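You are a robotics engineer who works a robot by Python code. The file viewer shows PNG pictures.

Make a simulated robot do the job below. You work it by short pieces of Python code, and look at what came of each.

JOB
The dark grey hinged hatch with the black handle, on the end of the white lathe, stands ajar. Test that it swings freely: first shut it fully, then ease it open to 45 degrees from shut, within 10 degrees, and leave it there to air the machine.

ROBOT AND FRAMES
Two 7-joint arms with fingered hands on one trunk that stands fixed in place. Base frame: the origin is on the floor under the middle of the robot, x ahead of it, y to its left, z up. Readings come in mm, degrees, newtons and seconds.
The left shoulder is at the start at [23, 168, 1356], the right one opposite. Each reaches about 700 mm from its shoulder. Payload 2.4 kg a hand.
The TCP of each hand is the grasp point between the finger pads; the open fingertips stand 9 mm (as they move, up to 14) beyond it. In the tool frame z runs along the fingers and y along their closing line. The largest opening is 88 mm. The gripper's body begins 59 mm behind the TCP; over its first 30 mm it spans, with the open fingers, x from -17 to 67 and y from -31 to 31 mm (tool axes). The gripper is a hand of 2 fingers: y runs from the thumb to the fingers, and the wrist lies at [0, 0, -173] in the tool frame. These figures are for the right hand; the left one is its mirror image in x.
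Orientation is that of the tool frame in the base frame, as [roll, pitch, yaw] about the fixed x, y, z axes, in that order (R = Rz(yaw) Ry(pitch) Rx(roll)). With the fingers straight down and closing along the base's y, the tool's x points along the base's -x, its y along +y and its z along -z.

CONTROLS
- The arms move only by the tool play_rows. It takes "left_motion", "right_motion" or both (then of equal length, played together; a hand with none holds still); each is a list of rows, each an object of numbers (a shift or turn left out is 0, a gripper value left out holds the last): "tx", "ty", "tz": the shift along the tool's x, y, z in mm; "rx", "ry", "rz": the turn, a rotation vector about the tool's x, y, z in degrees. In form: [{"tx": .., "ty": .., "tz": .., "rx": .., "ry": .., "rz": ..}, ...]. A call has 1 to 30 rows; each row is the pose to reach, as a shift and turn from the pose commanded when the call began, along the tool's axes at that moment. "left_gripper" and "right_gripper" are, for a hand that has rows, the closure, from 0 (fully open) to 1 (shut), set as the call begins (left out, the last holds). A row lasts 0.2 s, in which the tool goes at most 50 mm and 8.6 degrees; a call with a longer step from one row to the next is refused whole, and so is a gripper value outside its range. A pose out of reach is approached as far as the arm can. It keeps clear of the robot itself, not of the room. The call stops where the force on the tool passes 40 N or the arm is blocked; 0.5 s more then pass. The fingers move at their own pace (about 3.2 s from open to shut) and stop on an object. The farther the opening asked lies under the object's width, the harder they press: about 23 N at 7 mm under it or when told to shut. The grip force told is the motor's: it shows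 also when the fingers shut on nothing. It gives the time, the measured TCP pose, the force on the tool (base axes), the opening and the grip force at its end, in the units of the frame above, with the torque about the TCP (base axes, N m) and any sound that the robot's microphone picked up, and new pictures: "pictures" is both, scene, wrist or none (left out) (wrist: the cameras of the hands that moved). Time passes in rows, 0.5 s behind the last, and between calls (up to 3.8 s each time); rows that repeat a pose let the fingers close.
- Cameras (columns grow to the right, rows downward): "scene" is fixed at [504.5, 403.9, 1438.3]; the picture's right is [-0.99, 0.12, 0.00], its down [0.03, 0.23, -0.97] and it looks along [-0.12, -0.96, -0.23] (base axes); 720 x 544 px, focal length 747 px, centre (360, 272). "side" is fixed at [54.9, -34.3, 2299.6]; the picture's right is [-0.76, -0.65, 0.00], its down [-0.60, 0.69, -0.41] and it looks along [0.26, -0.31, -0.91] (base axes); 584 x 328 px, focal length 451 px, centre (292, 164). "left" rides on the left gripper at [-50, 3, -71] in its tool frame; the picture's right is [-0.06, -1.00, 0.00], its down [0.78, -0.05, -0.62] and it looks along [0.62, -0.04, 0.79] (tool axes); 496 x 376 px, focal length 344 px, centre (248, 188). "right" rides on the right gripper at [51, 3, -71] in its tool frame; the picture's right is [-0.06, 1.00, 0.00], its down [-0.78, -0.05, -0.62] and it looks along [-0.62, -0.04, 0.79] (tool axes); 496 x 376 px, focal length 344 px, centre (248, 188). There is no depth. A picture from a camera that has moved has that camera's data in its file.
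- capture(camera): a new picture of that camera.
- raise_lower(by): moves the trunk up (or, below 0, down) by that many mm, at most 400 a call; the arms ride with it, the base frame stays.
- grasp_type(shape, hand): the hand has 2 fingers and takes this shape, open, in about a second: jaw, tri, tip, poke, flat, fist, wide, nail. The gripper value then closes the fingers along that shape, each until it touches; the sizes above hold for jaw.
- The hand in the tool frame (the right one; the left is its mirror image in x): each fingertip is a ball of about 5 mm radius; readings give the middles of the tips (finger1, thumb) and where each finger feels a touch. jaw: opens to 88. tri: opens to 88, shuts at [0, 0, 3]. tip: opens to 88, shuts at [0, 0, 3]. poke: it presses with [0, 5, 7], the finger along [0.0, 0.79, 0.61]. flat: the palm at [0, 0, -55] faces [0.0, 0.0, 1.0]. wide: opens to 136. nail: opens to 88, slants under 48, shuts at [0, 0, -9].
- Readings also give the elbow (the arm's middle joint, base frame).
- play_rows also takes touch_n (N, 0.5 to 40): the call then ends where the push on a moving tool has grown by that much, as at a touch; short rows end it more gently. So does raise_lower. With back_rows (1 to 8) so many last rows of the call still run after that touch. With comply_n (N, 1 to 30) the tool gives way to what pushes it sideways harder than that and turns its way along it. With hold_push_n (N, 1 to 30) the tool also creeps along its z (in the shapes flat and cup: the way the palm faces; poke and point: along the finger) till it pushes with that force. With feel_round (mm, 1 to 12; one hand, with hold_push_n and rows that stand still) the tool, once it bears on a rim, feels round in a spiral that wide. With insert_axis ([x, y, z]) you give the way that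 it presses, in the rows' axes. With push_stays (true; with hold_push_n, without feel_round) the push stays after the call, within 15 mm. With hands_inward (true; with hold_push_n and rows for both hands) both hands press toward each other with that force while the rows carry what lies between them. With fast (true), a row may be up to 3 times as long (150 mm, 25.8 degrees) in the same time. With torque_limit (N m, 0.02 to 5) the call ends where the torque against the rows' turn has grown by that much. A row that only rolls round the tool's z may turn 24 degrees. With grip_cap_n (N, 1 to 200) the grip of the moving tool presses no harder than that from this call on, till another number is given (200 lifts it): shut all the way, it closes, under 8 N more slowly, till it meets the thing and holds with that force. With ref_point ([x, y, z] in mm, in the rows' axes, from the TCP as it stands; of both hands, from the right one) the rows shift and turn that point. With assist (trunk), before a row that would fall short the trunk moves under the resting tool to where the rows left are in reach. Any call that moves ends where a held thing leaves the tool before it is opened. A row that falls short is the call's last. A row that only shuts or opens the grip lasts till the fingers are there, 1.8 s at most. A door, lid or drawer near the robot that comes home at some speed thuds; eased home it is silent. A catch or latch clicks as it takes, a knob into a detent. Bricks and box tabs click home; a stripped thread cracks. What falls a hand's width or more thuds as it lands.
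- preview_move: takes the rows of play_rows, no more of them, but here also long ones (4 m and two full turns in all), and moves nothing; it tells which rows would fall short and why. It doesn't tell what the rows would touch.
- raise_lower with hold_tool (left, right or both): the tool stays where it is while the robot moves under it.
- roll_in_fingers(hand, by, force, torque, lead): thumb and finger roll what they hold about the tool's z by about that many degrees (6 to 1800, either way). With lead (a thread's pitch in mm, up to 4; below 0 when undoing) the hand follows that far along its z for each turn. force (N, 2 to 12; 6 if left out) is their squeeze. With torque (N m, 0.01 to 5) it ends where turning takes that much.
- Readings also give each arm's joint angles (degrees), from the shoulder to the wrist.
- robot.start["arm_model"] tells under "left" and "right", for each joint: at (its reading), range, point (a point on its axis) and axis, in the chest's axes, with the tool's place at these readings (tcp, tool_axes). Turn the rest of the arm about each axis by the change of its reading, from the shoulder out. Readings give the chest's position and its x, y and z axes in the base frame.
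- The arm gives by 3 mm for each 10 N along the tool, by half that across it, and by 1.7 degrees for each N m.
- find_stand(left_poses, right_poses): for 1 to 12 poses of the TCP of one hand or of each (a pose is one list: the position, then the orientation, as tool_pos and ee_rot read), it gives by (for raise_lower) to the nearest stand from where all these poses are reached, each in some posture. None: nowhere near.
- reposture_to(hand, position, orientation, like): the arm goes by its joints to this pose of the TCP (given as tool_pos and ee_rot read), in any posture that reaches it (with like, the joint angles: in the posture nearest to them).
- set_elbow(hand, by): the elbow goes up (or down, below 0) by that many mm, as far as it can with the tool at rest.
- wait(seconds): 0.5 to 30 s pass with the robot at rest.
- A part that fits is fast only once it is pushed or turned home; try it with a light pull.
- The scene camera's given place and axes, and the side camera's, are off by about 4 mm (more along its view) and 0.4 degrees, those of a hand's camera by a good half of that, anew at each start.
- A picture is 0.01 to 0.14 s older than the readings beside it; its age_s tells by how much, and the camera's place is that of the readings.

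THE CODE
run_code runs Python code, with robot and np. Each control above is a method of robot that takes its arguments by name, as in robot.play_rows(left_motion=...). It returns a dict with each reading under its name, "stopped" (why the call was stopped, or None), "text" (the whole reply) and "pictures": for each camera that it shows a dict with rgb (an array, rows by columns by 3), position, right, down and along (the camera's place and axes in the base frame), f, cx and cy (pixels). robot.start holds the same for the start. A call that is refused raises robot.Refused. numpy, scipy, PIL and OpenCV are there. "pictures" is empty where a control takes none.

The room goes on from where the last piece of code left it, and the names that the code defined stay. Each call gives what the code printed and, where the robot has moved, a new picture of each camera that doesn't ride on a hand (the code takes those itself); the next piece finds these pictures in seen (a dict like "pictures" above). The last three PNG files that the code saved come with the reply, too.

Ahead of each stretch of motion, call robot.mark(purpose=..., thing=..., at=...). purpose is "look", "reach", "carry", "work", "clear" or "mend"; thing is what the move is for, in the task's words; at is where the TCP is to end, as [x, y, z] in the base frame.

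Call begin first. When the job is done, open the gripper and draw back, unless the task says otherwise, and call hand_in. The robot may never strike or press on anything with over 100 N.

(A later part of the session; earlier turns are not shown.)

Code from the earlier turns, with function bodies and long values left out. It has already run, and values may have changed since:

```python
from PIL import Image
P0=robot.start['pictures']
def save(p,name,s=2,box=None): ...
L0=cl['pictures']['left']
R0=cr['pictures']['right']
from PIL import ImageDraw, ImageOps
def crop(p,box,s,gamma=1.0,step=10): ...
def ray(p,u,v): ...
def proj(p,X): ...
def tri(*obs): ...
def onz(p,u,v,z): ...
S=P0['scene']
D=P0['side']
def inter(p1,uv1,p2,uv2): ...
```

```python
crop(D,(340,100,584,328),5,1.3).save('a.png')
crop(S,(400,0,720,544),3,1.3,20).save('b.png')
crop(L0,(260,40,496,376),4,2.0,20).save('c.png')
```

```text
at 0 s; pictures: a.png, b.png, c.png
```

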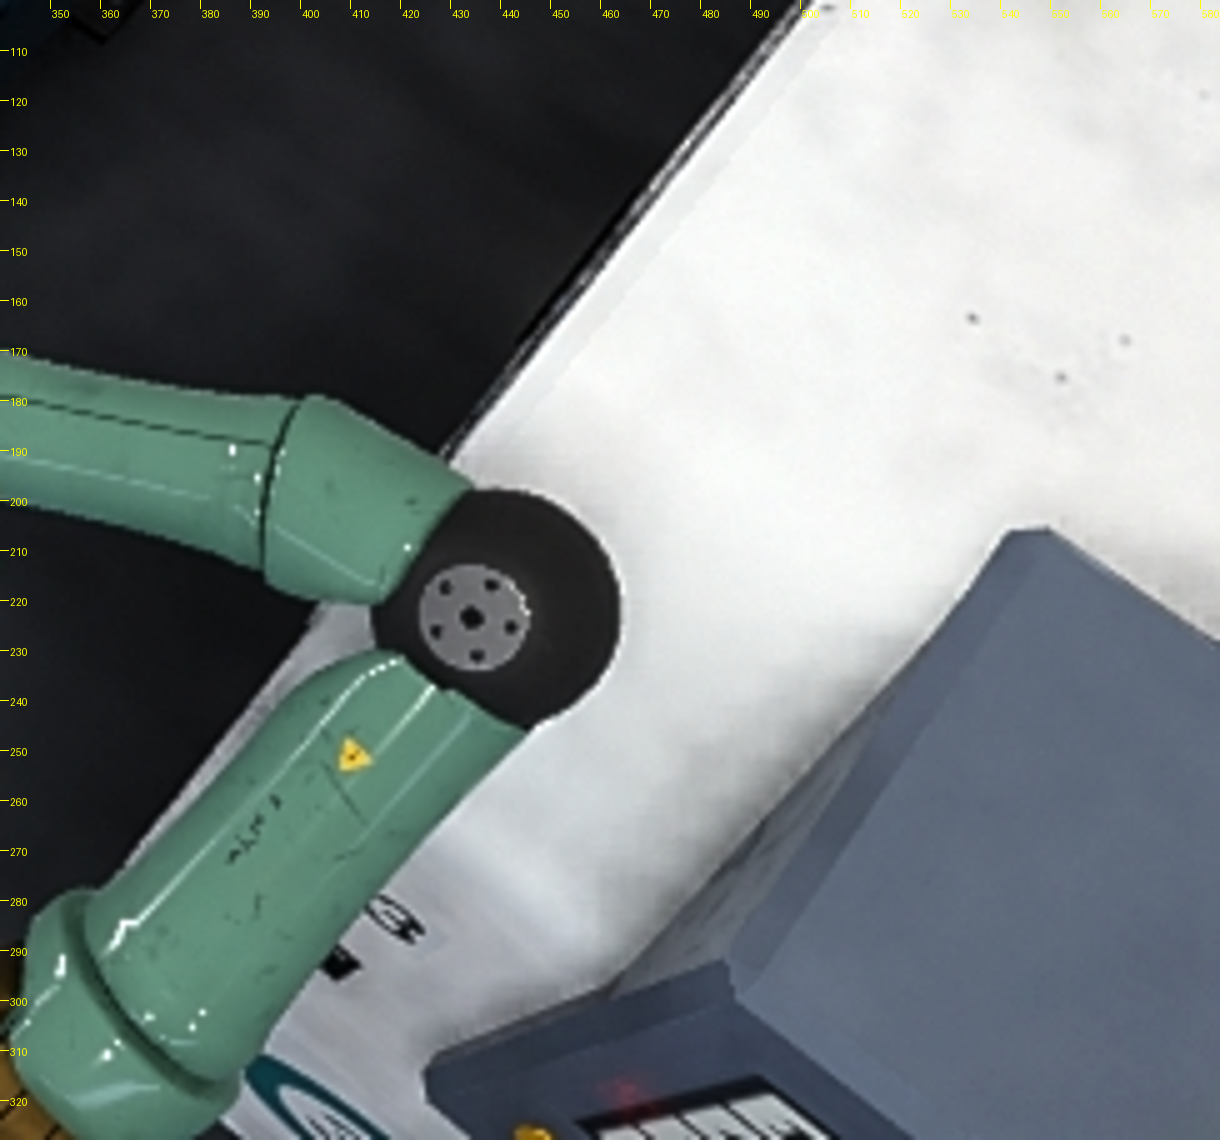

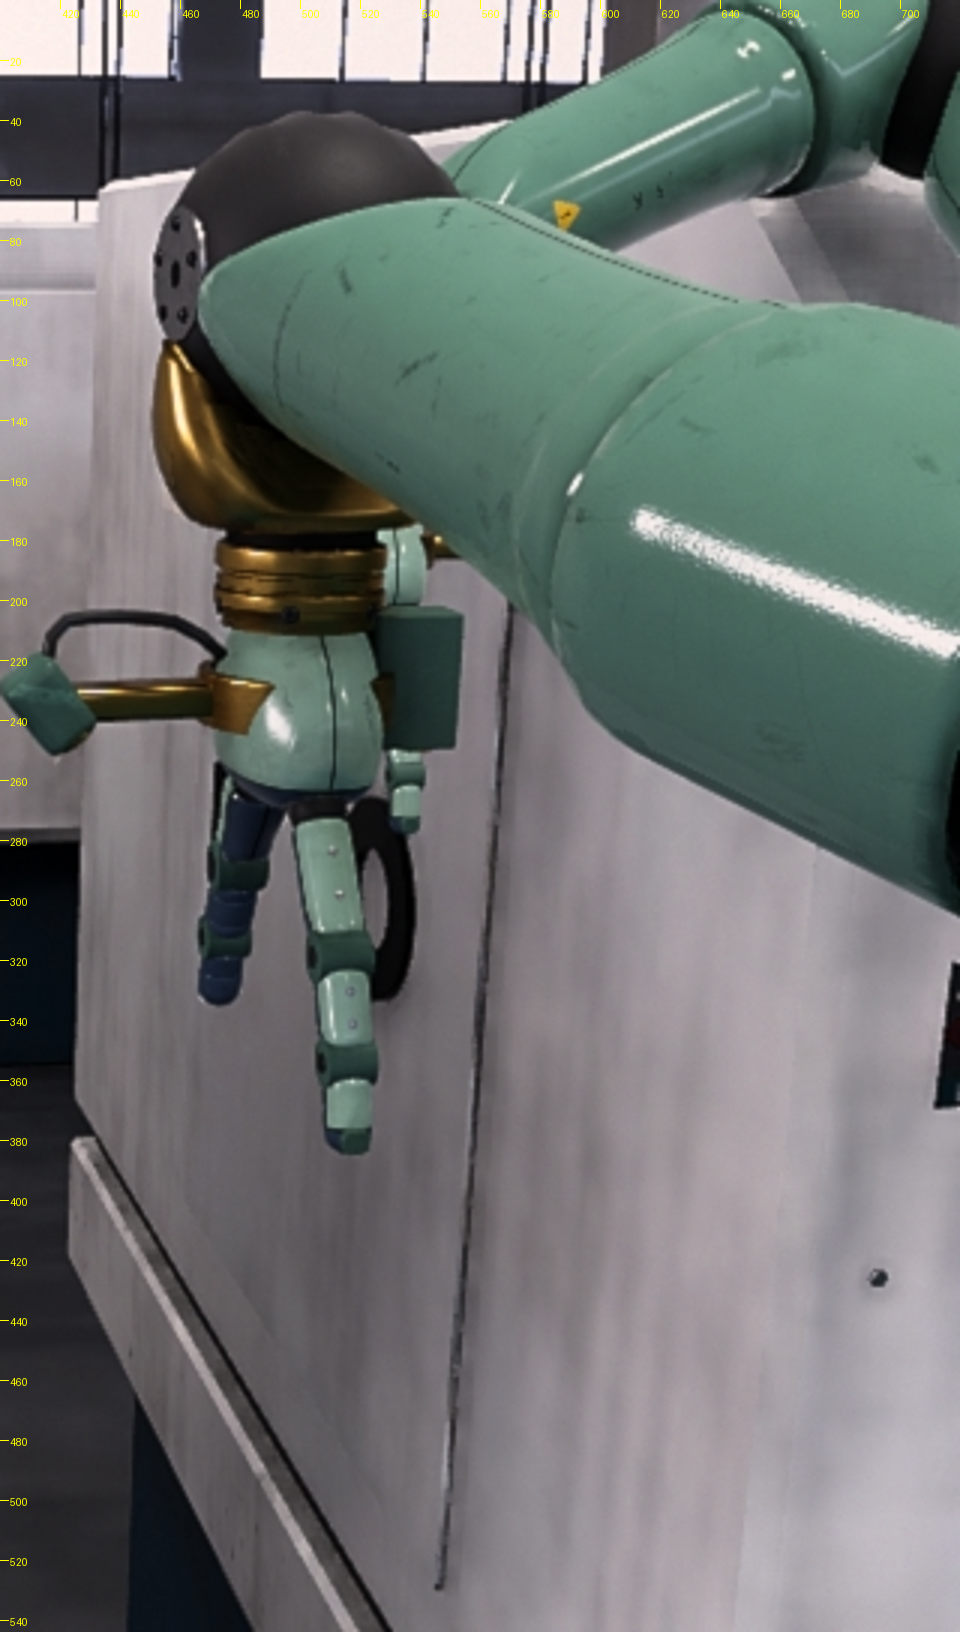

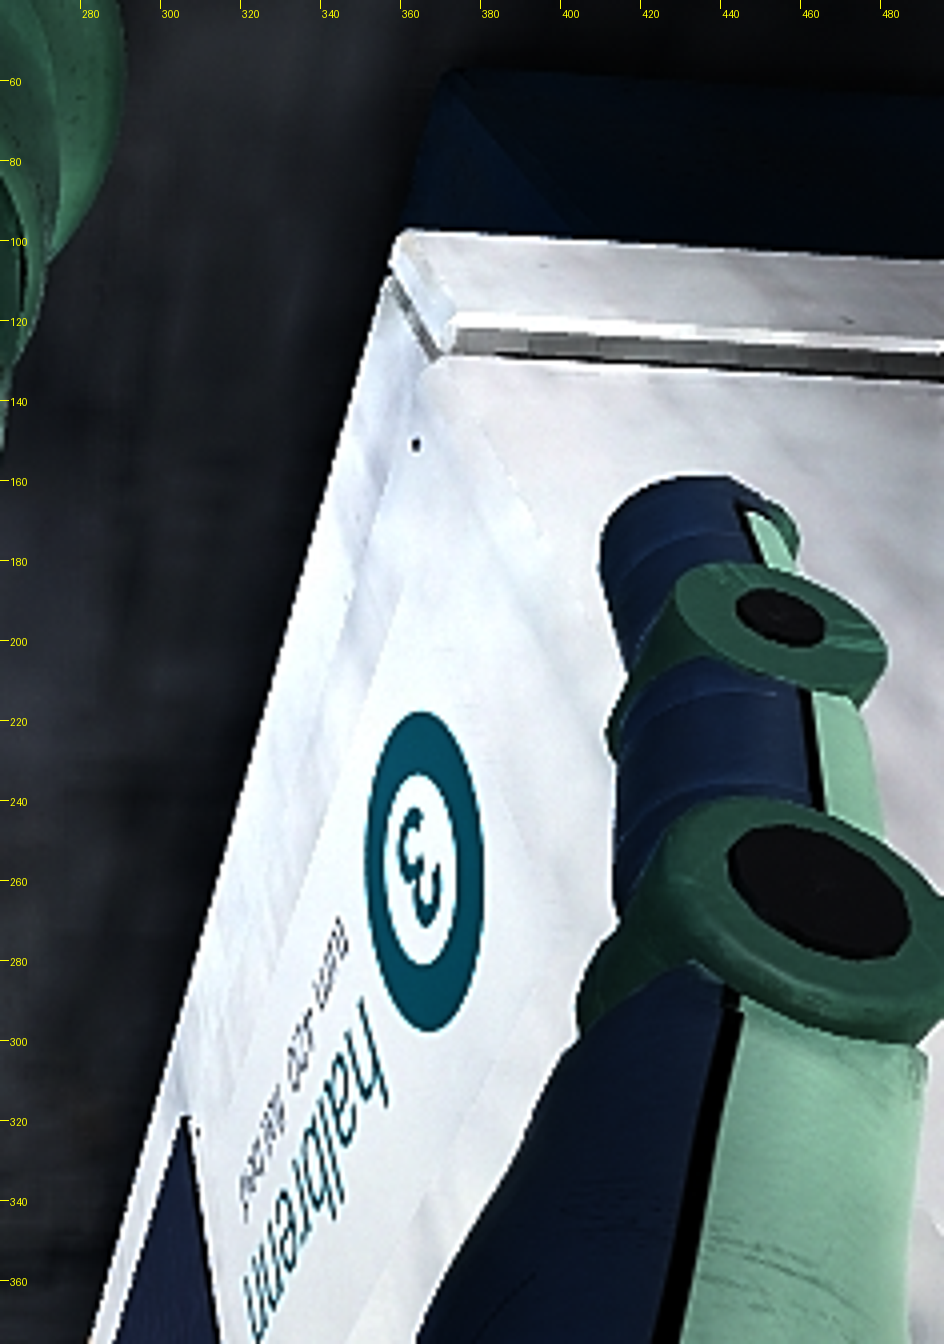

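```python
for z in (440,473,500):
    print(z,onz(L0,361,97,z),onz(L0,495,105,z),onz(S,422.5,418,z),onz(S,484,543,z))
for z in (580,610):
    print(z,onz(L0,373,119,z),onz(L0,495,126,z),onz(S,425,380,z),onz(S,516,543,z),onz(D,428,190,z),onz(D,497,101,z),onz(D,577,1,z))
print('floor',onz(L0,372,57,0),onz(L0,495,64,0))
for z in (1353,1460,1500):
    print(z,onz(D,430,193,z),onz(D,502,101,z),onz(D,460,295,z),onz(D,405,220,z),onz(D,485,292,z),onz(D,545,206,z),onz(D,425,315,z),onz(S,433,63,z))
print(tri((D,390,312),(L0,381,255)))
```

```text
440 [  36.3 -398.3  440. ] [  37.1 -775.7  440. ] [   38.5 -1730.5   440. ] [   37.  -1056.1   440. ]
473 [  49.9 -386.   473. ] [  50.7 -749.5  473. ] [   53.9 -1659.9   473. ] [   52.5 -1007.8   473. ]
500 [  61. -376.  500.] [  61.7 -728.1  500. ] [   66.5 -1602.2   500. ] [  65.1 -968.4  500. ]
580 [  40.7 -390.   580. ] [  41.4 -692.4  580. ] [   40.1 -1698.9   580. ] [  40.5 -843.6  580. ] [  56.9 -885.2  580. ] [   60.6 -1439.4   580. ] [   56.2 -2207.9   580. ]
610 [  55.1 -377.1  610. ] [  55.8 -667.5  610. ] [   56.3 -1625.4   610. ] [  56.7 -800.   610. ] [  56.9 -870.4  610. ] [   60.5 -1414.9   610. ] [   56.2 -2170.    610. ]
floor [  15.7 -560.8    0. ] [   20.1 -1039.5     0. ]
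1353 [  48.6 -499.6 1353. ] [  48.7 -815.8 1353. ] [-120.9 -354.2 1353. ] [  55.  -411.7 1353. ] [-156.4 -392.6 1353. ] [-160.8 -639.6 1353. ] [ -88.7 -275.3 1353. ] [1028.3 2759.5 1353. ]
1460 [  49.3 -447.  1460. ] [  49.4 -727.4 1460. ] [-101.  -318.1 1460. ] [  55. -369. 1460.] [-132.5 -352.1 1460. ] [-136.4 -571.1 1460. ] [ -72.4 -248.1 1460. ] [ 371.3 -195.4 1460. ]
1500 [  49.6 -427.4 1500. ] [  49.7 -694.4 1500. ] [ -93.6 -304.5 1500. ] [  55.  -353.1 1500. ] [-123.6 -336.9 1500. ] [-127.3 -545.6 1500. ] [ -66.4 -237.9 1500. ] [  125.7 -1300.   1500. ]
(array([ -70.2, -333.9,  913. ]), [array([ 0.6, -2.3]), array([-3.9,  0.3])])
at 0 s; pictures: none, as the robot has not moved
```

```python
from scipy.spatial.transform import Rotation as Rot
from scipy.optimize import least_squares
AM=robot.start['arm_model']['right']
q0=np.array(AM['at']);PT=np.array(AM['point']);AX=np.array(AM['axis']);RG=np.array(AM['range'])
TA=np.array(AM['tool_axes'])
st=robot.start
CP=np.array(st['chest position']);CA=np.array(st['chest axes']).T
def fk(q,cp=CP,ca=CA):
    R=np.eye(3);t=np.zeros(3);pts=[]
    for i in range(7):
        pts.append(R@PT[i]+t)
        Ri=Rot.from_rotvec(AX[i]/np.linalg.norm(AX[i])*np.radians(q[i]-q0[i])).as_matrix()
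        t=t+R@(PT[i]-Ri@PT[i]);R=R@Ri
    pts.append(R@np.array(AM['tcp'])+t)
    return np.array([ca@p+cp for p in pts]),ca@R@TA.T
p,R=fk(q0);print(p.round(0),R.round(3))
def Rtool(yaw,pitch,camup=False):
    y,pp=np.radians([yaw,pitch])
    z=np.array([np.cos(y)*np.cos(pp),np.sin(y)*np.cos(pp),-np.sin(pp)])
    yy=np.array([-np.sin(y),np.cos(y),0])*(-1 if camup else 1)
    return np.array([np.cross(yy,z),yy,z]).T
def rpy(R): return Rot.from_matrix(R).as_euler('xyz',degrees=True)
def Rof(e): return Rot.from_euler('xyz',e,degrees=True).as_matrix()
def rows(p0,R0_,poses):
    out=[]
    for p,R in poses:
        t=R0_.T@(np.array(p)-p0);r=Rot.from_matrix(R0_.T@R).as_rotvec(degrees=True)
        out.append(dict(zip(['tx','ty','tz','rx','ry','rz'],map(float,[*t,*r]))))
    return out
pc=np.array(st['right_tool_pos']);Rc=Rof(st['right_ee_rot'])
r=robot.preview_move(right_motion=rows(pc,Rc,[([390,-460,1140],Rtool(-30,15)),([451,-500,1125],Rtool(-30,15)),([619,-457,1125],Rtool(-30,15))]))
print(r)
print(robot.find_stand(right_poses=[[451,-500,1125,*rpy(Rtool(-30,15))],[625,-457,1125,*rpy(Rtool(-30,15))],[277,-629,1125,*rpy(Rtool(-30,15))]]))
print(robot.find_stand(right_poses=[[625,-457,1125,*rpy(Rtool(-45,10))]]))
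print(robot.find_stand(right_poses=[[625,-457,1125,*rpy(Rtool(-75,10))]]))
```

```text
[[  24. -104. 1356.]
 [  24. -168. 1356.]
 [  10. -233. 1403.]
 [   4. -389. 1513.]
 [  87. -386. 1497.]
 [ 237. -335. 1436.]
 [ 237. -335. 1381.]
 [ 237. -335. 1263.]] [[-1.    -0.001  0.001]
 [-0.001  1.    -0.   ]
 [-0.001 -0.    -1.   ]]
{'stopped': None, 'text': 'right hand would fall short: row 1, 2, 3 (row 1: joint 5, 7 at its end (1 is at the shoulder); short by 56.0 mm and 20.0 degrees; the last pose is in reach with the trunk moved by -50.0 mm; with assist the robot looks for a place from which the rows are in reach)\nright fingertips at the last pose, as now bent (base frame): [[645.0, -416.0, 1125.0], [595.0, -501.0, 1125.0]]', 'right hand would fall short': 'row 1, 2, 3 (row 1: joint 5, 7 at its end (1 is at the shoulder); short by 56.0 mm and 20.0 degrees; the last pose is in reach with the trunk moved by -50.0 mm; with assist the robot looks for a place from which the rows are in reach)', 'right fingertips at the last pose, as now bent (base frame)': [[645.0, -416.0, 1125.0], [595.0, -501.0, 1125.0]], 'pictures': {}}
{'stopped': None, 'text': 'by: -200.0', 'by': -200.0, 'pictures': {}}
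{'stopped': None, 'text': 'by: -200.0', 'by': -200.0, 'pictures': {}}
{'stopped': None, 'text': 'by: None', 'by': None, 'pictures': {}}
at 0 s; pictures: scene, side
```

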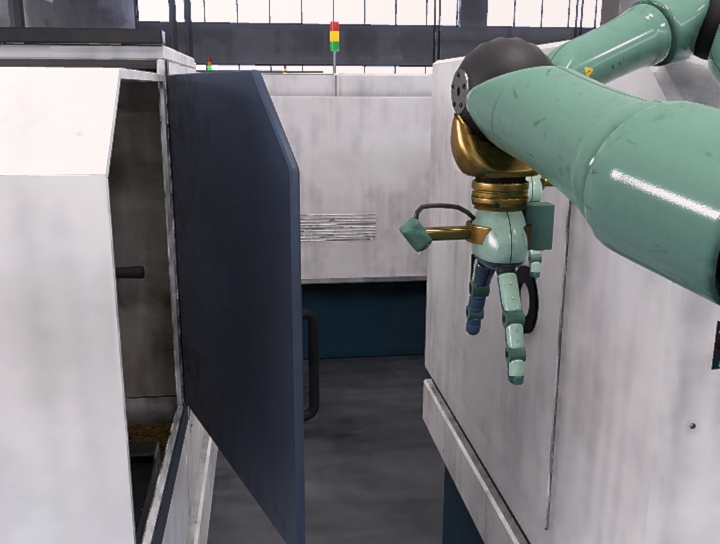

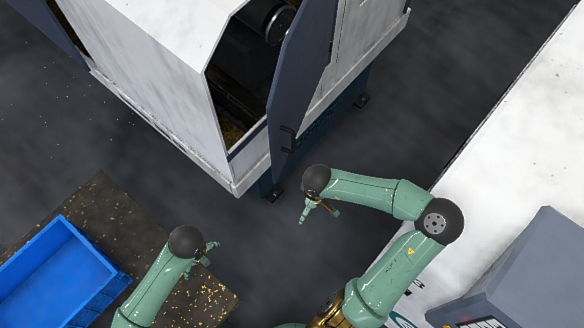

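```python
for z in (1356,1200,1125,1050,900,750,600):
    print(z,[(x,robot.find_stand(right_poses=[[x,-168,z,*rpy(Rtool(0,0.5))]])['by']) for x in (690,700,710,720,740,780,850)])
def ik(p,R,qi,cp,elb=None,w=0.02):
    def f(q):
        P,Rr=fk(q,cp)
        e=[*(P[-1]-p),*(Rot.from_matrix(Rr@R.T).as_rotvec()*300)]
        if elb is not None: e+=list((P[3]-elb)*w)
        else: e+=list((q-qi)*w)
        return e
    s=least_squares(f,np.clip(qi,RG[:,0]+.1,RG[:,1]-.1),bounds=(RG[:,0],RG[:,1]))
    return s.x,np.linalg.norm(s.fun[:6])
def dist_nb(P):
    # neighbour machine: x<55,y<-385, chamfer from z1353 at y=-385 to 1465 at y=-500
    dx=max(P[0]-55,0)
    pts=np.array([[-385,0],[-385,1353],[-500,1465],[-2000,1465]],float)
    q=P[1:]
    inside=q[0]<-385 and q[1]<np.interp(-q[0],[385,500],[1353,1465])
    d=0 if inside else min(np.linalg.norm(q-(a+np.clip((q-a)@(b-a)/((b-a)@(b-a)),0,1)*(b-a))) for a,b in zip(pts[:-1],pts[1:]))
    return np.hypot(dx,d)
def clear(P):
    c=[]
    for a,b,r1,r2 in ((P[1],P[3],52,48),(P[3],P[5],48,36),(P[5],P[7],36,30)):
        for s in np.linspace(0,1,10): c.append(dist_nb(a+s*(b-a))-(r1+s*(r2-r1)))
    return min(c)
print(clear(fk(q0)[0]))
rng=np.random.default_rng(0)
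cp=CP+[0,0,-150]
for camup in (False,True):
  for name,elb in (('up',[220,-270,1400]),('out',[100,-450,1200]),('down',[220,-270,950])):
    sols=[]
    for k in range(12):
        q,e=ik(np.array([451,-500,1125]),Rtool(-30,10,camup),rng.uniform(RG[:,0],RG[:,1]),cp,np.array(elb))
        if e<1 and not any(np.abs(q-s).max()<5 for s in sols): sols.append(q)
    for q in sols: print(camup,name,q.round(0),fk(q,cp)[0][3].round(0),round(clear(fk(q,cp)[0])))
```

```text
1356 [(690, 0.0), (700, None), (710, None), (720, None), (740, None), (780, None), (850, None)]
1200 [(690, -200.0), (700, -200.0), (710, None), (720, None), (740, None), (780, None), (850, None)]
1125 [(690, -300.0), (700, -300.0), (710, -300.0), (720, None), (740, None), (780, None), (850, None)]
1050 [(690, -400.0), (700, -400.0), (710, -400.0), (720, -400.0), (740, None), (780, None), (850, None)]
900 [(690, -500.0), (700, -500.0), (710, -500.0), (720, -500.0), (740, -500.0), (780, None), (850, None)]
750 [(690, -500.0), (700, -500.0), (710, -500.0), (720, -500.0), (740, -500.0), (780, None), (850, None)]
600 [(690, -500.0), (700, None), (710, None), (720, None), (740, None), (780, None), (850, None)]
62.34549167794423
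False up [  79.   -7.   88.  100.   -1.  -64. -172.] [ 290. -164. 1149.] 165
False up [ 136.   87. -147.  100.    1.  -41.    7.] [  59. -438. 1208.] -48
False out [136.  26. 147. 100. -15. -52. 105.] [ 208. -299. 1356.] 109
False out [-45.  93.  33. 100.   1. -41.   7.] [  59. -438. 1208.] -48
False out [ 136.   87. -147.  100.    1.  -41.    7.] [  59. -438. 1208.] -48
False down [ 92.  -5. 102. 100.  -5. -63. 172.] [ 295. -169. 1205.] 165
False down [-66.  92.  56. 100.   1. -41.   5.] [  58. -438. 1204.] -48
True up [133.  22. 144. 100. -14. -54. -70.] [ 220. -285. 1353.] 121
True out [  5.  83.  -8. 100.   5. -41. 172.] [  54. -436. 1169.] -48
True down [ 35.  14.  43. 100.  12. -58.  68.] [ 184. -254. 1004.] 127
at 0 s; pictures: scene, side
```

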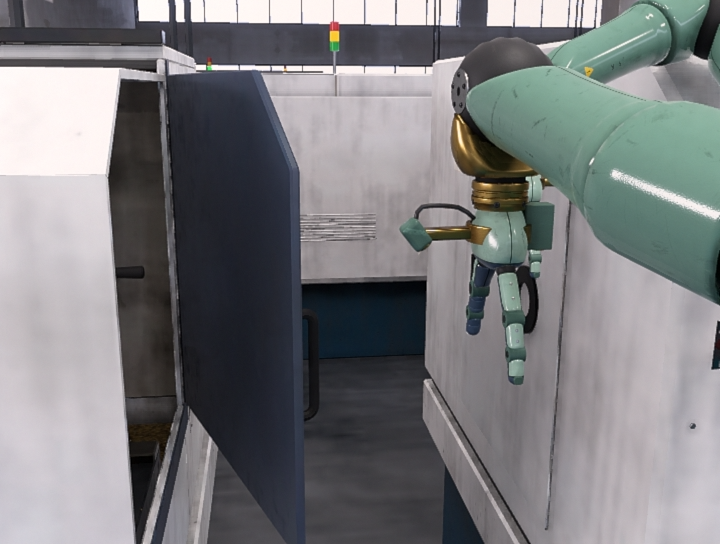

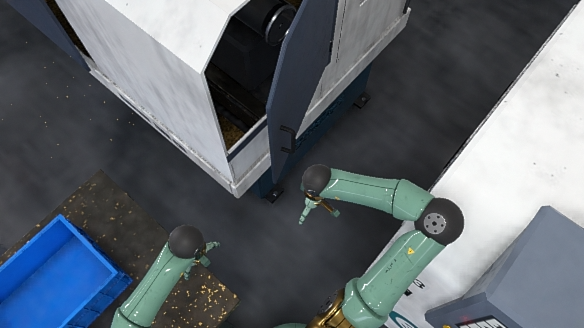

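```python
def onx(p,u,v,x):
    o,d=ray(p,u,v);return (o+d*(x-o[0])/d[0]).round(1)
def ony(p,u,v,y):
    o,d=ray(p,u,v);return (o+d*(y-o[1])/d[1]).round(1)
for uv in [(650,66),(666,100),(433,63),(570,40),(692,425),(716,320),(712,368),(546,529),(570,200)]: print(uv,onx(S,*uv,48))
for uv in [(460,295),(428,275),(405,220),(390,312),(415,283)]: print(uv,ony(D,*uv,-392))
for uv in [(381,255),(366,218),(366,297),(370,130),(364,151)]: print(uv,ony(L0,*uv,-392))
crop(S,(560,0,720,130),8,1.0).save('a.png')
crop(D,(380,120,560,328),6,5).save('b.png')
print('table',tri((D,240,301),(R0,(1790-992)/2,0)),tri((D,101,169.5),(R0,(1692-992)/2,558/2)))
```

```text
(650, 66) [  48.  -466.4 1467.5]
(666, 100) [  48.  -422.6 1428.7]
(433, 63) [   48.  -1649.2  1512.6]
(570, 40) [  48.  -714.1 1512.8]
(692, 425) [  48.  -303.4 1081.9]
(716, 320) [  48.  -282.6 1208.9]
(712, 368) [  48.  -279.9 1157.3]
(546, 529) [  48.  -684.1  712.4]
(570, 200) [  48.  -675.  1278.1]
(460, 295) [-141.7 -392.  1241.2]
(428, 275) [ -64.6 -392.  1211.1]
(405, 220) [  55.  -392.  1402.3]
(390, 312) [-100.9 -392.   607. ]
(415, 283) [ -63.6 -392.  1090.5]
(381, 255) [-156.6 -392.   834.5]
(366, 218) [-158.9 -392.   714.7]
(366, 297) [-290.1 -392.   849.6]
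(370, 130) [   9.9 -392.   578.1]
(364, 151) [ -48.5 -392.   582.1]
table (array([325. , -67.9, 639.3]), [array([0.5, 0.6]), array([-0.3,  1.7])]) (array([1074.3,  -73.5,  679.5]), [array([-0., -0.]), array([ 0., -0.])])
at 0 s; pictures: a.png, b.png
```

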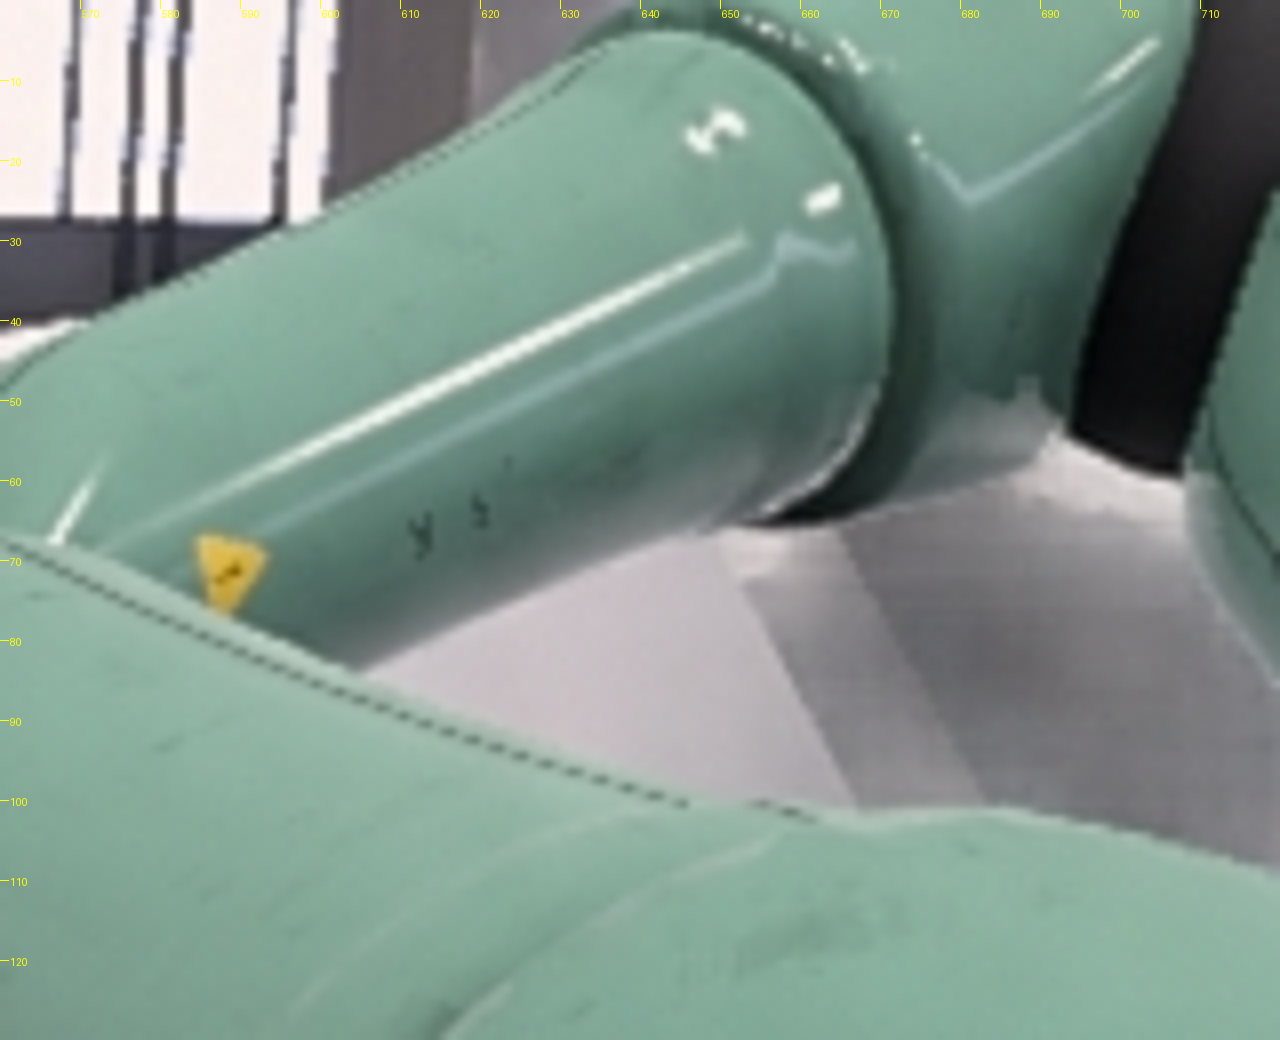

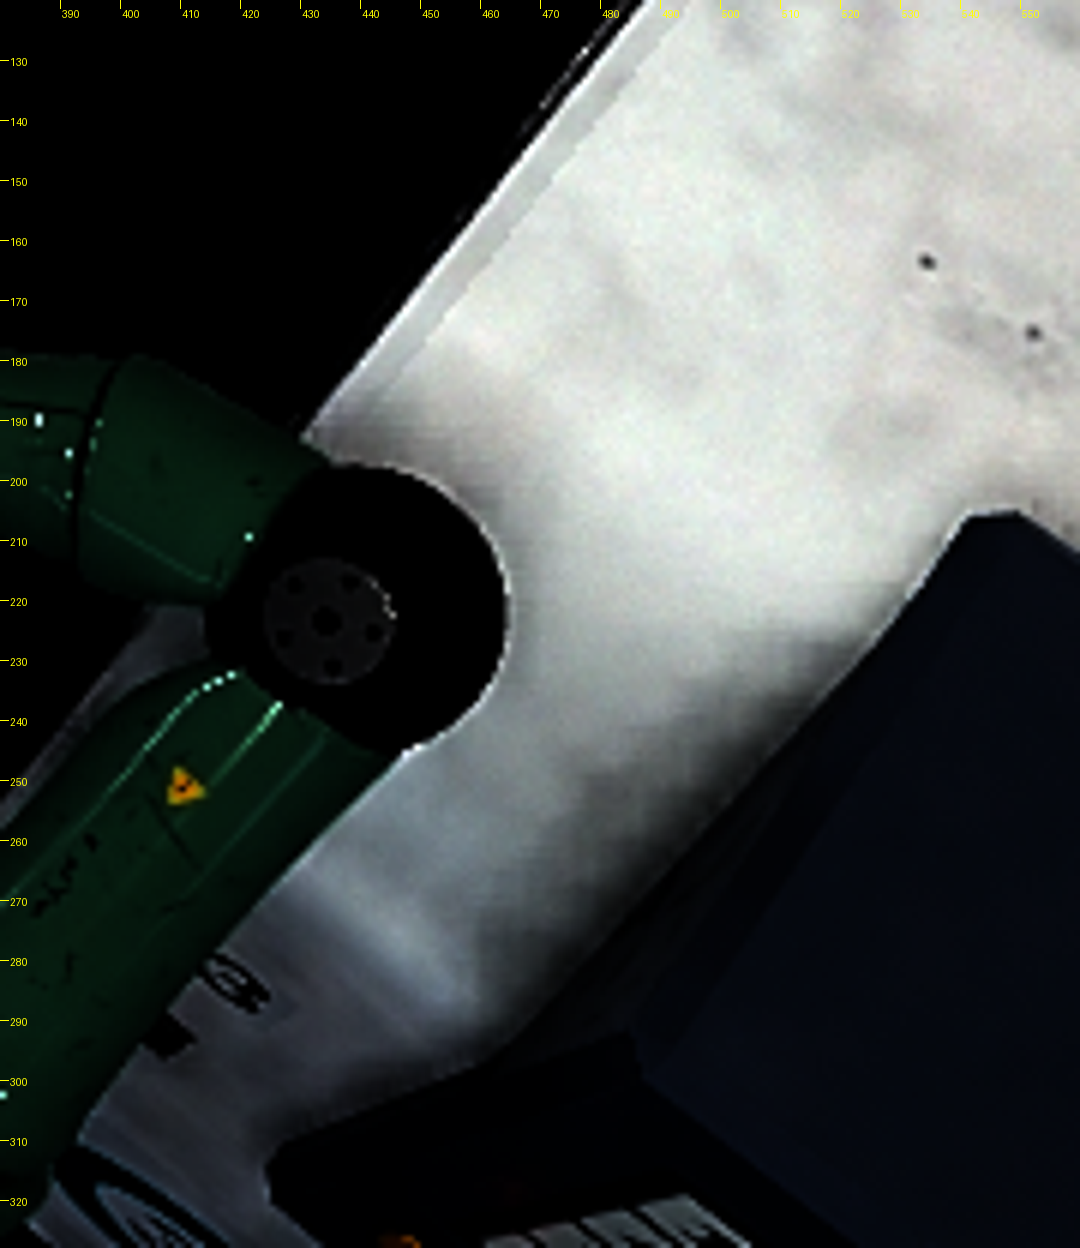

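```python
print('box',inter(S,(601,10),D,(541,207)),inter(S,(619,5),D,(541,207)),inter(S,(619,5),D,(485,292)))
print('corner',onx(S,668,300,48),onx(S,648,530,48))
for z in (1600,1700,1800): print(z,onz(D,541,207,z),onz(D,485,292,z))
for z in (1200,1400,1500): print(z,onz(D,425,313,z))
def dist_nb(P):
    dx=max(P[0]-52,0)
    pts=np.array([[-330,0],[-330,1360],[-510,1520],[-2000,1520]],float)
    q=P[1:]
    inside=q[0]<-330 and q[1]<np.interp(-q[0],[330,510],[1360,1520])
    d=0 if inside else min(np.linalg.norm(q-(a+np.clip((q-a)@(b-a)/((b-a)@(b-a)),0,1)*(b-a))) for a,b in zip(pts[:-1],pts[1:]))
    return np.hypot(dx,d)
def clear(P):
    c=[]
    for a,b,r1,r2 in ((P[1],P[3],50,45),(P[3],P[5],42,34),(P[5],P[7],34,30)):
        for s in np.linspace(0,1,10): c.append(dist_nb(a+s*(b-a))-(r1+s*(r2-r1)))
    return min(c)
print('now',clear(fk(q0)[0]))
H=np.array([655,-955.]);B0=np.array([450.7,-500.]);TH0=20.0
def bar(th):
    a=np.radians(th-TH0);d=B0-H
    return H+np.array([d[0]*np.cos(a)-d[1]*np.sin(a),d[0]*np.sin(a)+d[1]*np.cos(a)])
def gp(th,yaw,pitch=15,deep=8,z=1110,camup=True):
    R=Rtool(yaw,pitch,camup);return np.array([*bar(th),z])+R[:,2]*deep,R
def dls(q,p,R,cp,ca=CA,W=np.ones(7)):
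    q=q.copy()
    for it in range(20):
        P,Rr=fk(q,cp,ca);e=np.r_[p-P[-1],Rot.from_matrix(R@Rr.T).as_rotvec()*300]
        if np.linalg.norm(e)<.1:break
        J=np.zeros((6,7))
        for i in range(7):
            d=q.copy();d[i]+=.01;P2,R2=fk(d,cp,ca);J[:,i]=np.r_[P2[-1]-P[-1],Rot.from_matrix(R2@Rr.T).as_rotvec()*300]/.01
        J=J*W
        q=np.clip(q+W*(J.T@np.linalg.solve(J@J.T+.02*np.eye(6),e)),RG[:,0],RG[:,1])
    return q,np.linalg.norm(e)
cp=CP+[10,0,-200]
for elb in ([230,-200,950],[280,-150,1050],[300,-150,1150]):
    p,R=gp(20,-20,deep=-60)
    q,e=ik(p,R,np.array([60,5,70,100,5,-60,40.]),cp,np.array(elb));print('pre',q.round(0),e.round(1),fk(q,cp)[0][3].round(0))
    path=[gp(20,-20,deep=d) for d in np.linspace(-60,8,5)]+[gp(t,t-40) for t in np.linspace(16,0,5)]+[gp(t,-40+t*8/44) for t in np.linspace(3,44,15)]
    for i,(p,R) in enumerate(path):
        q,e=dls(q,p,R,cp)
        if i%5==4: P=fk(q,cp)[0];print('  ',q.round(0),e.round(1),P[3].round(0),P[5].round(0),round(clear(P)))
```

```text
box (array([ -861.9, -2641.4,  1758.5]), array([ -861.9, -2641.4, -1831.4])) (array([ -645.1, -2024.9,  1709.8]), array([ -645.1, -2024.9,  -854.5])) (array([1281.8, 2046.2, 1254.7]), array([1281.8, 2046.2, 7796.2]))
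corner [  48.  -376.6 1204.1] [  48.  -369.5  910.4]
1600 [-100.4 -475.8 1600. ] [-101.3 -299.1 1600. ]
1700 [ -78.2 -412.7 1700. ] [ -78.9 -261.2 1700. ]
1800 [ -56.  -349.6 1800. ] [ -56.6 -223.4 1800. ]
1200 [-109.4 -318.  1200. ]
1400 [ -79.5 -266.4 1400. ]
1500 [ -64.6 -240.6 1500. ]
now 29.793365953890785
pre [ 48.  12.  56. 115.  15. -93.  51.] 0.0 [ 236. -247.  992.]
   [ 51.  13.  53.  97.  13. -78.  48.] 0.0 [ 244. -251. 1004.] [ 301. -445. 1153.] 95
   [ 74.   6.  47.  47. -47. -32.  92.] 0.0 [ 295. -216. 1097.] [ 497. -355. 1153.] 107
   [ 58.   1.  50.  93. -15. -58.  59.] 0.0 [ 270. -193. 1024.] [ 367. -386. 1153.] 110
   [ 51.  12.  61. 107.   5. -79.  48.] 0.0 [ 243. -248. 1001.] [ 248. -449. 1153.] 96
   [ 49.  32.  75.  97.  20. -90.  38.] 0.0 [ 199. -333. 1017.] [ 148. -538. 1153.] 55
pre [ 69.   1.  71. 115.  -1. -96.  26.] 0.0 [ 288. -200. 1066.]
   [ 70.   3.  71.  97.  -1. -81.  26.] 0.0 [ 288. -209. 1069.] [ 301. -446. 1153.] 108
   [ 85.   0.  78.  47. -62. -21.  74.] 0.0 [ 303. -196. 1136.] [ 497. -355. 1153.] 110
   [ 77.  -9.  74.  93. -19. -51.  32.] 0.0 [ 299. -151. 1099.] [ 367. -386. 1153.] 112
   [ 74.   3.  78. 107.  -7. -78.  22.] 0.0 [ 293. -211. 1085.] [ 248. -449. 1153.] 108
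   [ 74.  28.  84.  97.  -1. -93.  15.] 0.0 [ 252. -318. 1091.] [ 148. -538. 1153.] 62
pre [ 90.  -3.  86. 115. -15. -93.   4.] 0.0 [ 305. -181. 1152.]
   [ 88.  -0.  88.  97. -13. -78.   6.] 0.0 [ 304. -195. 1143.] [ 301. -446. 1153.] 110
   [101.   2. 115.  47. -70.  -5.  44.] 0.1 [ 301. -202. 1190.] [ 496. -355. 1153.] 109
   [ 84. -11.  83.  93. -20. -49.  23.] 0.0 [ 303. -145. 1129.] [ 367. -386. 1153.] 112
   [ 83.   2.  84. 107. -12. -77.  12.] 0.0 [ 301. -205. 1120.] [ 248. -449. 1153.] 109
   [ 82.  27.  87.  97.  -8. -93.   7.] 0.0 [ 260. -315. 1123.] [ 148. -538. 1153.] 62
at 0 s; pictures: none, as the robot has not moved
```

```python
print(onz(D,461,296,1360),onz(D,527,224,1513))
def linpath(qa,qb,cp):
    Ps=[fk(qa+s*(qb-qa),cp)[0] for s in np.linspace(0,1,41)]
    T=np.array([P[-1] for P in Ps]);a,b=T[0],T[-1]
    dev=max(np.linalg.norm(t-(a+np.clip((t-a)@(b-a)/((b-a)@(b-a)),0,1)*(b-a))) for t in T)
    return round(min(clear(P) for P in Ps)),round(dev),round(min(a[2],b[2])-T[:,2].min()),Ps
for back in (-60,-100):
  for elb in ([230,-200,950],[260,-170,1000],[280,-150,1050],[300,-150,1150]):
    p,R=gp(20,-20,deep=back)
    q,e=ik(p,R,np.array([60,5,70,100,5,-60,40.]),cp,np.array(elb))
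    print(back,q.round(0),[linpath(q0,q,CP+[0,0,h])[:3] for h in (160,200,230)])
p,R=gp(20,-20,deep=-60)
q,e=ik(p,R,np.array([60,5,70,100,5,-60,40.]),cp,np.array([260,-170,1000]))
for P in linpath(q0,q,CP+[0,0,200])[3][::4]: print(P[3].round(0),P[5].round(0),P[7].round(0),round(clear(P)))
```

```text
[-122.2 -351.5 1360. ] [-116.1 -485.2 1513. ]
-60 [ 48.  12.  56. 115.  15. -93.  51.] [(-13, 358, 0), (10, 358, 0), (28, 358, 0)]
-60 [ 59.   6.  63. 115.   7. -95.  38.] [(-10, 390, 0), (14, 390, 0), (33, 390, 0)]
-60 [ 69.   1.  71. 115.  -1. -96.  26.] [(-7, 422, 0), (18, 422, 0), (37, 422, 0)]
-60 [ 90.  -3.  86. 115. -15. -93.   4.] [(-3, 482, 0), (24, 482, 0), (44, 482, 0)]
-100 [  48.   12.   58.  123.   17. -102.   51.] [(-13, 357, 0), (10, 357, 0), (28, 357, 0)]
-100 [  59.    6.   64.  123.    8. -104.   38.] [(-10, 385, 0), (14, 385, 0), (33, 385, 0)]
-100 [  70.    2.   70.  123.   -1. -105.   25.] [(-7, 414, 0), (18, 414, 0), (38, 414, 0)]
-100 [  90.   -3.   84.  123.  -17. -102.    3.] [(-3, 472, 0), (24, 472, 0), (44, 472, 0)]
[   4. -389. 1713.] [ 237. -335. 1636.] [ 237. -335. 1463.] 169
[  10. -415. 1668.] [ 244. -325. 1653.] [ 312. -259. 1508.] 130
[  24. -432. 1621.] [ 242. -320. 1674.] [ 352. -206. 1605.] 82
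[  45. -439. 1574.] [ 233. -325. 1695.] [ 349. -199. 1723.] 43
[  72. -435. 1531.] [ 219. -337. 1710.] [ 312. -246. 1823.] 17
[ 104. -420. 1493.] [ 203. -357. 1715.] [ 264. -336. 1875.] 20
[ 139. -396. 1462.] [ 190. -381. 1707.] [ 230. -441. 1864.] 48
[ 174. -362. 1439.] [ 184. -405. 1686.] [ 230. -529. 1798.] 77
[ 207. -321. 1426.] [ 188. -423. 1654.] [ 265. -571. 1701.] 105
[ 236. -273. 1421.] [ 204. -430. 1614.] [ 325. -553. 1602.] 134
[ 257. -220. 1426.] [ 229. -423. 1570.] [ 386. -480. 1526.] 161
at 0 s; pictures: none, as the robot has not moved
```

```python
for dz,z,pitch in ((-160,1100,0),(-160,1110,-10),(-200,1110,0),(-200,1120,-12)):
  cp=CP+[8,0,dz]
  for elb in ([230,-220,950],[260,-170,1030],[300,-150,1130]):
    kw=dict(pitch=pitch,z=z,camup=False)
    p,R=gp(20,-20,deep=-60,**kw)
    q,e=ik(p,R,np.array([50,10,60,110,-150,90,50.]),cp,np.array(elb));print(dz,z,pitch,'pre',q.round(0),e.round(1),fk(q,cp)[0][3].round(0),[linpath(q0,q,CP+[0,0,h])[:3] for h in (200,230)])
    path=[gp(20,-20,deep=d,**kw) for d in np.linspace(-60,8,5)]+[gp(t,t*.75-35,**kw) for t in np.linspace(16,0,5)]+[gp(t,-35+t*3/44,**kw) for t in np.linspace(3,44,15)]
    for i,(p,R) in enumerate(path):
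        q,e=dls(q,p,R,cp)
        if i%5==4: P=fk(q,cp)[0];print('  ',q.round(0),e.round(1),P[3].round(0),P[5].round(0),round(clear(P)))
```

```text
-160 1100 0 pre [  36.    2.   67.  112. -142.   70.   35.] 0.0 [ 197. -201.  983.] [(1, 216, 0), (18, 216, 0)]
   [  43.    6.   62.   95. -146.   60.   31.] 0.0 [ 221. -222. 1008.] [ 296. -444. 1100.] 102
   [  68.    4.   63.   45. -164.    8.   20.] 0.1 [ 284. -210. 1104.] [ 483. -363. 1100.] 108
   [  59.   -7.   71.   91. -162.   42.   19.] 0.0 [ 267. -159. 1061.] [ 357. -391. 1100.] 112
   [  52.    3.   78.  104. -153.   65.   22.] 0.0 [ 244. -208. 1030.] [ 241. -449. 1100.] 106
   [  45.   23.   87.   94. -143.   77.   22.] 0.0 [ 199. -301. 1027.] [ 143. -535. 1100.] 57
-160 1100 0 pre [  54.   -4.   81.  112. -150.   81.   18.] 0.0 [ 252. -178. 1037.] [(10, 260, 0), (28, 260, 0)]
   [  59.    1.   78.   95. -153.   69.   14.] 0.0 [ 263. -198. 1057.] [ 296. -444. 1100.] 109
   [  70.    3.   68.   45. -154.    9.    5.] 0.0 [ 287. -207. 1111.] [ 483. -363. 1100.] 108
   [  65.   -9.   79.   91. -161.   44.    9.] 0.0 [ 279. -153. 1084.] [ 357. -391. 1100.] 112
   [  59.    2.   84.  104. -156.   68.   14.] 0.0 [ 263. -203. 1058.] [ 241. -449. 1100.] 108
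   [  54.   23.   92.   94. -148.   82.   15.] 0.0 [ 220. -301. 1052.] [ 143. -535. 1100.] 57
-160 1100 0 pre [  77.   -4.  100.  112. -163.   91.   -4.] 0.0 [ 294. -179. 1126.] [(18, 332, 0), (38, 332, 0)]
   [  76.   -0.   96.   95. -164.   76.   -4.] 0.3 [ 293. -194. 1126.] [ 296. -444. 1100.] 110
   [  76.    1.   83.   45. -140.   13.  -25.] 0.0 [ 293. -202. 1130.] [ 483. -363. 1100.] 109
   [  81.   -9.   98.   91. -162.   49.  -12.] 0.0 [ 298. -151. 1144.] [ 357. -391. 1100.] 112
   [  77.    2.   99.  104. -163.   75.   -5.] 0.0 [ 292. -205. 1128.] [ 241. -449. 1100.] 108
   [  72.   25.  101.   94. -163.   89.   -1.] 0.0 [ 250. -308. 1115.] [ 143. -535. 1100.] 57
-160 1110 -10 pre [  36.   -1.   70.  109. -129.   63.   24.] 0.0 [ 195. -190.  980.] [(1, 227, 0), (17, 227, 0)]
   [  44.    5.   65.   92. -133.   55.   20.] 0.0 [ 223. -216. 1008.] [ 298. -444. 1081.] 104
   [  57.   19.   16.   40. -106.  -10.   11.] 0.0 [ 257. -261. 1075.] [ 486. -364. 1081.] 93
   [  59.   -7.   74.   88. -142.   39.    2.] 0.0 [ 266. -160. 1057.] [ 359. -392. 1081.] 112
   [  52.    2.   81.  102. -140.   61.   13.] 0.0 [ 244. -205. 1030.] [ 243. -451. 1081.] 107
   [  45.   23.   90.   92. -131.   73.   15.] 0.0 [ 198. -298. 1024.] [ 145. -536. 1081.] 59
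-160 1110 -10 pre [  54.   -5.   86.  109. -138.   77.    9.] 0.0 [ 252. -173. 1036.] [(10, 269, 0), (28, 269, 0)]
   [  60.    0.   82.   92. -142.   67.    5.] 0.0 [ 266. -196. 1060.] [ 298. -444. 1081.] 109
   [ 69.   5.  68.  40. -86.  14. -62.] 0.1 [ 284. -217. 1106.] [ 485. -364. 1081.] 106
   [  58.   -7.   72.   88. -142.   38.    3.] 0.0 [ 263. -162. 1054.] [ 359. -392. 1081.] 112
   [  51.    2.   80.  102. -139.   60.   14.] 0.0 [ 240. -206. 1026.] [ 243. -451. 1081.] 107
   [  44.   23.   89.   92. -131.   72.   16.] 0.0 [ 195. -298. 1021.] [ 145. -536. 1081.] 59
-160 1110 -10 pre [  77.   -2.  105.  109. -151.   92.  -10.] 0.0 [ 293. -183. 1122.] [(18, 334, 0), (38, 334, 0)]
   [  79.    1.  102.   92. -155.   78.  -14.] 0.0 [ 295. -199. 1136.] [ 298. -444. 1081.] 109
   [  80.    4.  100.   40. -113.   26.  -68.] 0.1 [ 294. -213. 1142.] [ 485. -364. 1081.] 108
   [  77.   -9.   97.   88. -146.   51.  -21.] 0.0 [ 295. -154. 1130.] [ 359. -392. 1081.] 112
   [  73.    2.   99.  102. -149.   74.   -8.] 0.0 [ 287. -205. 1111.] [ 243. -451. 1081.] 108
   [  67.   25.  102.   92. -148.   87.   -1.] 0.0 [ 244. -306. 1096.] [ 145. -536. 1081.] 59
-200 1110 0 pre [  42.    5.   63.  115. -149.   76.   42.] 0.0 [ 217. -217.  963.] [(5, 196, 0), (23, 196, 0)]
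   [  48.    9.   59.   98. -152.   65.   38.] 0.0 [ 236. -232.  988.] [ 296. -444. 1110.] 100
   [  83.   -1.   86.   50. -164.   14.   -7.] 4.1 [ 300. -191. 1122.] [ 483. -363. 1110.] 110
   [  91.  -10.  100.   94. -164.   51.  -13.] 43.3 [ 303. -149. 1152.] [ 356. -391. 1110.] 112
   [  64.    3.   79.  107. -163.   72.   20.] 0.0 [ 273. -211. 1039.] [ 241. -449. 1110.] 107
   [  60.   26.   86.   97. -155.   86.   19.] 0.0 [ 232. -311. 1040.] [ 143. -535. 1110.] 57
-200 1110 0 pre [  61.   -2.   77.  115. -158.   86.   22.] 0.0 [ 271. -186. 1028.] [(14, 242, 0), (33, 242, 0)]
   [  65.    1.   75.   98. -161.   73.   19.] 0.0 [ 278. -202. 1045.] [ 296. -444. 1110.] 109
   [  83.   -1.   86.   50. -164.   15.   -8.] 2.5 [ 300. -191. 1122.] [ 483. -363. 1110.] 110
   [  91.  -10.  100.   94. -164.   51.  -13.] 43.3 [ 303. -149. 1153.] [ 356. -391. 1110.] 112
   [  64.    3.   79.  107. -163.   72.   20.] 0.0 [ 273. -211. 1039.] [ 241. -449. 1110.] 107
   [  60.   26.   86.   97. -155.   86.   19.] 0.0 [ 232. -311. 1040.] [ 143. -535. 1110.] 57
-200 1110 0 pre [  71.   -3.   85.  115. -164.   89.   11.] 0.0 [ 289. -179. 1068.] [(17, 273, 0), (37, 273, 0)]
   [  70.    0.   80.   98. -164.   74.   13.] 0.5 [ 286. -197. 1065.] [ 296. -444. 1110.] 109
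   [  83.   -1.   86.   50. -164.   15.   -8.] 2.3 [ 300. -191. 1122.] [ 483. -363. 1110.] 110
   [  91.  -10.  100.   94. -164.   51.  -13.] 43.3 [ 303. -149. 1153.] [ 356. -391. 1110.] 112
   [  64.    3.   79.  107. -163.   72.   20.] 0.0 [ 273. -211. 1039.] [ 241. -449. 1110.] 107
   [  60.   26.   86.   97. -155.   86.   19.] 0.0 [ 232. -311. 1040.] [ 143. -535. 1110.] 57
-200 1120 -12 pre [  41.    1.   68.  112. -135.   66.   30.] 0.0 [ 214. -200.  956.] [(4, 214, 0), (21, 214, 0)]
   [  49.    6.   63.   95. -138.   58.   25.] 0.0 [ 238. -222.  987.] [ 299. -445. 1086.] 103
   [  64.    9.   41.   46. -134.    1.   11.] 0.0 [ 277. -230. 1056.] [ 486. -365. 1086.] 103
   [  60.   -6.   67.   91. -150.   39.   12.] 0.0 [ 271. -166. 1026.] [ 360. -393. 1086.] 112
   [  54.    4.   75.  105. -145.   62.   20.] 0.0 [ 250. -215. 1001.] [ 244. -451. 1086.] 105
   [  49.   25.   85.   95. -135.   74.   22.] 0.0 [ 206. -308. 1001.] [ 146. -537. 1086.] 60
-200 1120 -12 pre [  62.   -4.   84.  112. -143.   81.   12.] 0.0 [ 270. -178. 1025.] [(13, 258, 0), (32, 258, 0)]
   [  66.    0.   80.   95. -147.   70.    8.] 0.0 [ 280. -197. 1048.] [ 299. -445. 1086.] 109
   [  69.    5.   57.   46. -105.    8.  -34.] 0.1 [ 286. -215. 1071.] [ 486. -365. 1086.] 107
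   [  63.   -7.   71.   91. -150.   41.    7.] 0.0 [ 277. -161. 1038.] [ 360. -393. 1086.] 112
   [  58.    3.   78.  105. -146.   64.   16.] 0.0 [ 260. -211. 1015.] [ 244. -451. 1086.] 106
   [  53.   25.   87.   95. -138.   77.   18.] 0.0 [ 217. -307. 1013.] [ 146. -537. 1086.] 60
-200 1120 -12 pre [  85.   -2.  103.  112. -158.   94.  -10.] 0.0 [ 301. -185. 1122.] [(21, 331, 0), (42, 331, 0)]
   [  87.    1.  101.   95. -161.   79.  -13.] 0.0 [ 301. -198. 1132.] [ 299. -445. 1086.] 109
   [  84.    1.   96.   46. -121.   24.  -58.] 0.1 [ 299. -201. 1123.] [ 486. -365. 1086.] 109
   [  85.   -9.   98.   91. -152.   53.  -21.] 0.0 [ 301. -152. 1126.] [ 360. -393. 1086.] 112
   [  83.    3.   99.  105. -157.   77.   -9.] 0.0 [ 298. -208. 1116.] [ 244. -451. 1086.] 108
   [  79.   26.   99.   95. -157.   91.   -3.] 0.0 [ 257. -312. 1105.] [ 146. -537. 1086.] 60
at 0 s; pictures: none, as the robot has not moved
```

```python
from scipy.optimize import minimize
import time
AXn=AX/np.linalg.norm(AX,axis=1)[:,None]
Ks=[np.array([[0,-a[2],a[1]],[a[2],0,-a[0]],[-a[1],a[0],0]]) for a in AXn]
TCP0=np.array(AM['tcp'])
def fkv(Q,cp):
    n=len(Q);R=np.tile(np.eye(3),(n,1,1));t=np.zeros((n,3));pts=[]
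    for i in range(7):
        pts.append(R@PT[i]+t)
        a=np.radians(Q[:,i]-q0[i])[:,None,None]
        Ri=np.eye(3)+np.sin(a)*Ks[i]+(1-np.cos(a))*(Ks[i]@Ks[i])
        t=t+np.einsum('nij,nj->ni',R,PT[i]-Ri@PT[i]);R=R@Ri
    pts.append(R@TCP0+t)
    return np.stack(pts,1)@CA.T+cp, CA@R@TA.T
def dnb(P):
    dx=np.maximum(P[...,0]-52,0)
    d=np.maximum.reduce([P[...,1]+330,(P[...,1]+330)*.664+(P[...,2]-1360)*.747,P[...,2]-1520,0*dx])
    return np.hypot(dx,d)
def clv(P):
    s=np.linspace(0,1,8)[None,:,None]
    return np.minimum((dnb(P[:,1:2]+s*(P[:,3:4]-P[:,1:2]))-45).min(1),(dnb(P[:,3:4]+s*(P[:,5:6]-P[:,3:4]))-38).min(1))
def seg(qa,qb,cp):
    s=np.linspace(0,1,21)[:,None];P,R=fkv(qa+s*(qb-qa),cp);T=P[:,-1];a,b=T[0],T[-1]
    dev=np.linalg.norm(T-(a+s*(b-a)),axis=1).max()
    L=np.linalg.norm(np.diff(T,axis=0),axis=1).sum()
    A=np.degrees(Rot.from_matrix(R[1:]@R[:-1].transpose(0,2,1)).magnitude()).sum()
    return clv(P).min(),dev,min(a[2],b[2])-T[:,2].min(),L,A,P
cpH=CP+[0,0,240];cpL=CP+[8,0,-160]
p,R=gp(20,-20,deep=-70,z=1115)
q2,e=ik(p,R,np.array([60,5,70,100,5,-60,40.]),cpL,np.array([265,-170,1040]));print(q2.round(0))
def cost(q1):
    a=seg(q0,q1,cpH);b=seg(q1,q2,cpH)
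    c=a[3]+b[3]+1.5*(a[4]+b[4])+0.5*(np.abs(q1-q0).sum()+np.abs(q2-q1).sum())
    for x in (a,b): c+=20*max(0,50-x[0])+20*max(0,x[1]-150)+20*max(0,x[2]-25)+10*max(0,x[5][:,4:,1].max()+230)
    return c
t=time.time()
for k in range(4):
    r=minimize(cost,(q0+q2)/2+rng.normal(0,15,7),method='Nelder-Mead',options=dict(maxfev=2500,adaptive=True))
    print(r.fun.round(),r.x.round(0),np.round(seg(q0,r.x,cpH)[:5]),np.round(seg(r.x,q2,cpH)[:5]),fk(r.x,cpH)[0][[3,5,7]].round(0).tolist())
print(time.time()-t)
```

```text
[ 58.   2.  69. 116.   9. -94.  32.]
1539.0 [ 55.  60. -21.  65.  -5.  -2. 103.] [ 50. 102.   0. 472. 168.] [ 88. 130.   0. 362.  75.] [[154.0, -399.0, 1534.0], [377.0, -473.0, 1621.0], [532.0, -513.0, 1689.0]]
1537.0 [ 55.  60. -20.  62.   0.   7.  97.] [ 50.  99.   0. 468. 165.] [ 87. 132.   0. 362.  78.] [[154.0, -399.0, 1534.0], [375.0, -487.0, 1614.0], [528.0, -515.0, 1690.0]]
1506.0 [ 53.  65. -23. 105.   0. -66. 109.] [ 50. 150.   0. 500. 196.] [ 73. 126.   0. 337.  49.] [[137.0, -409.0, 1540.0], [333.0, -333.0, 1678.0], [471.0, -436.0, 1699.0]]
1511.0 [ 52.  64. -17.  41.   7.  55.  86.] [ 50.  87.   0. 410. 149.] [ 73. 150.   0. 356. 106.] [[137.0, -408.0, 1539.0], [321.0, -577.0, 1566.0], [446.0, -549.0, 1683.0]]
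10.537246942520142
at 0 s; pictures: none, as the robot has not moved
```

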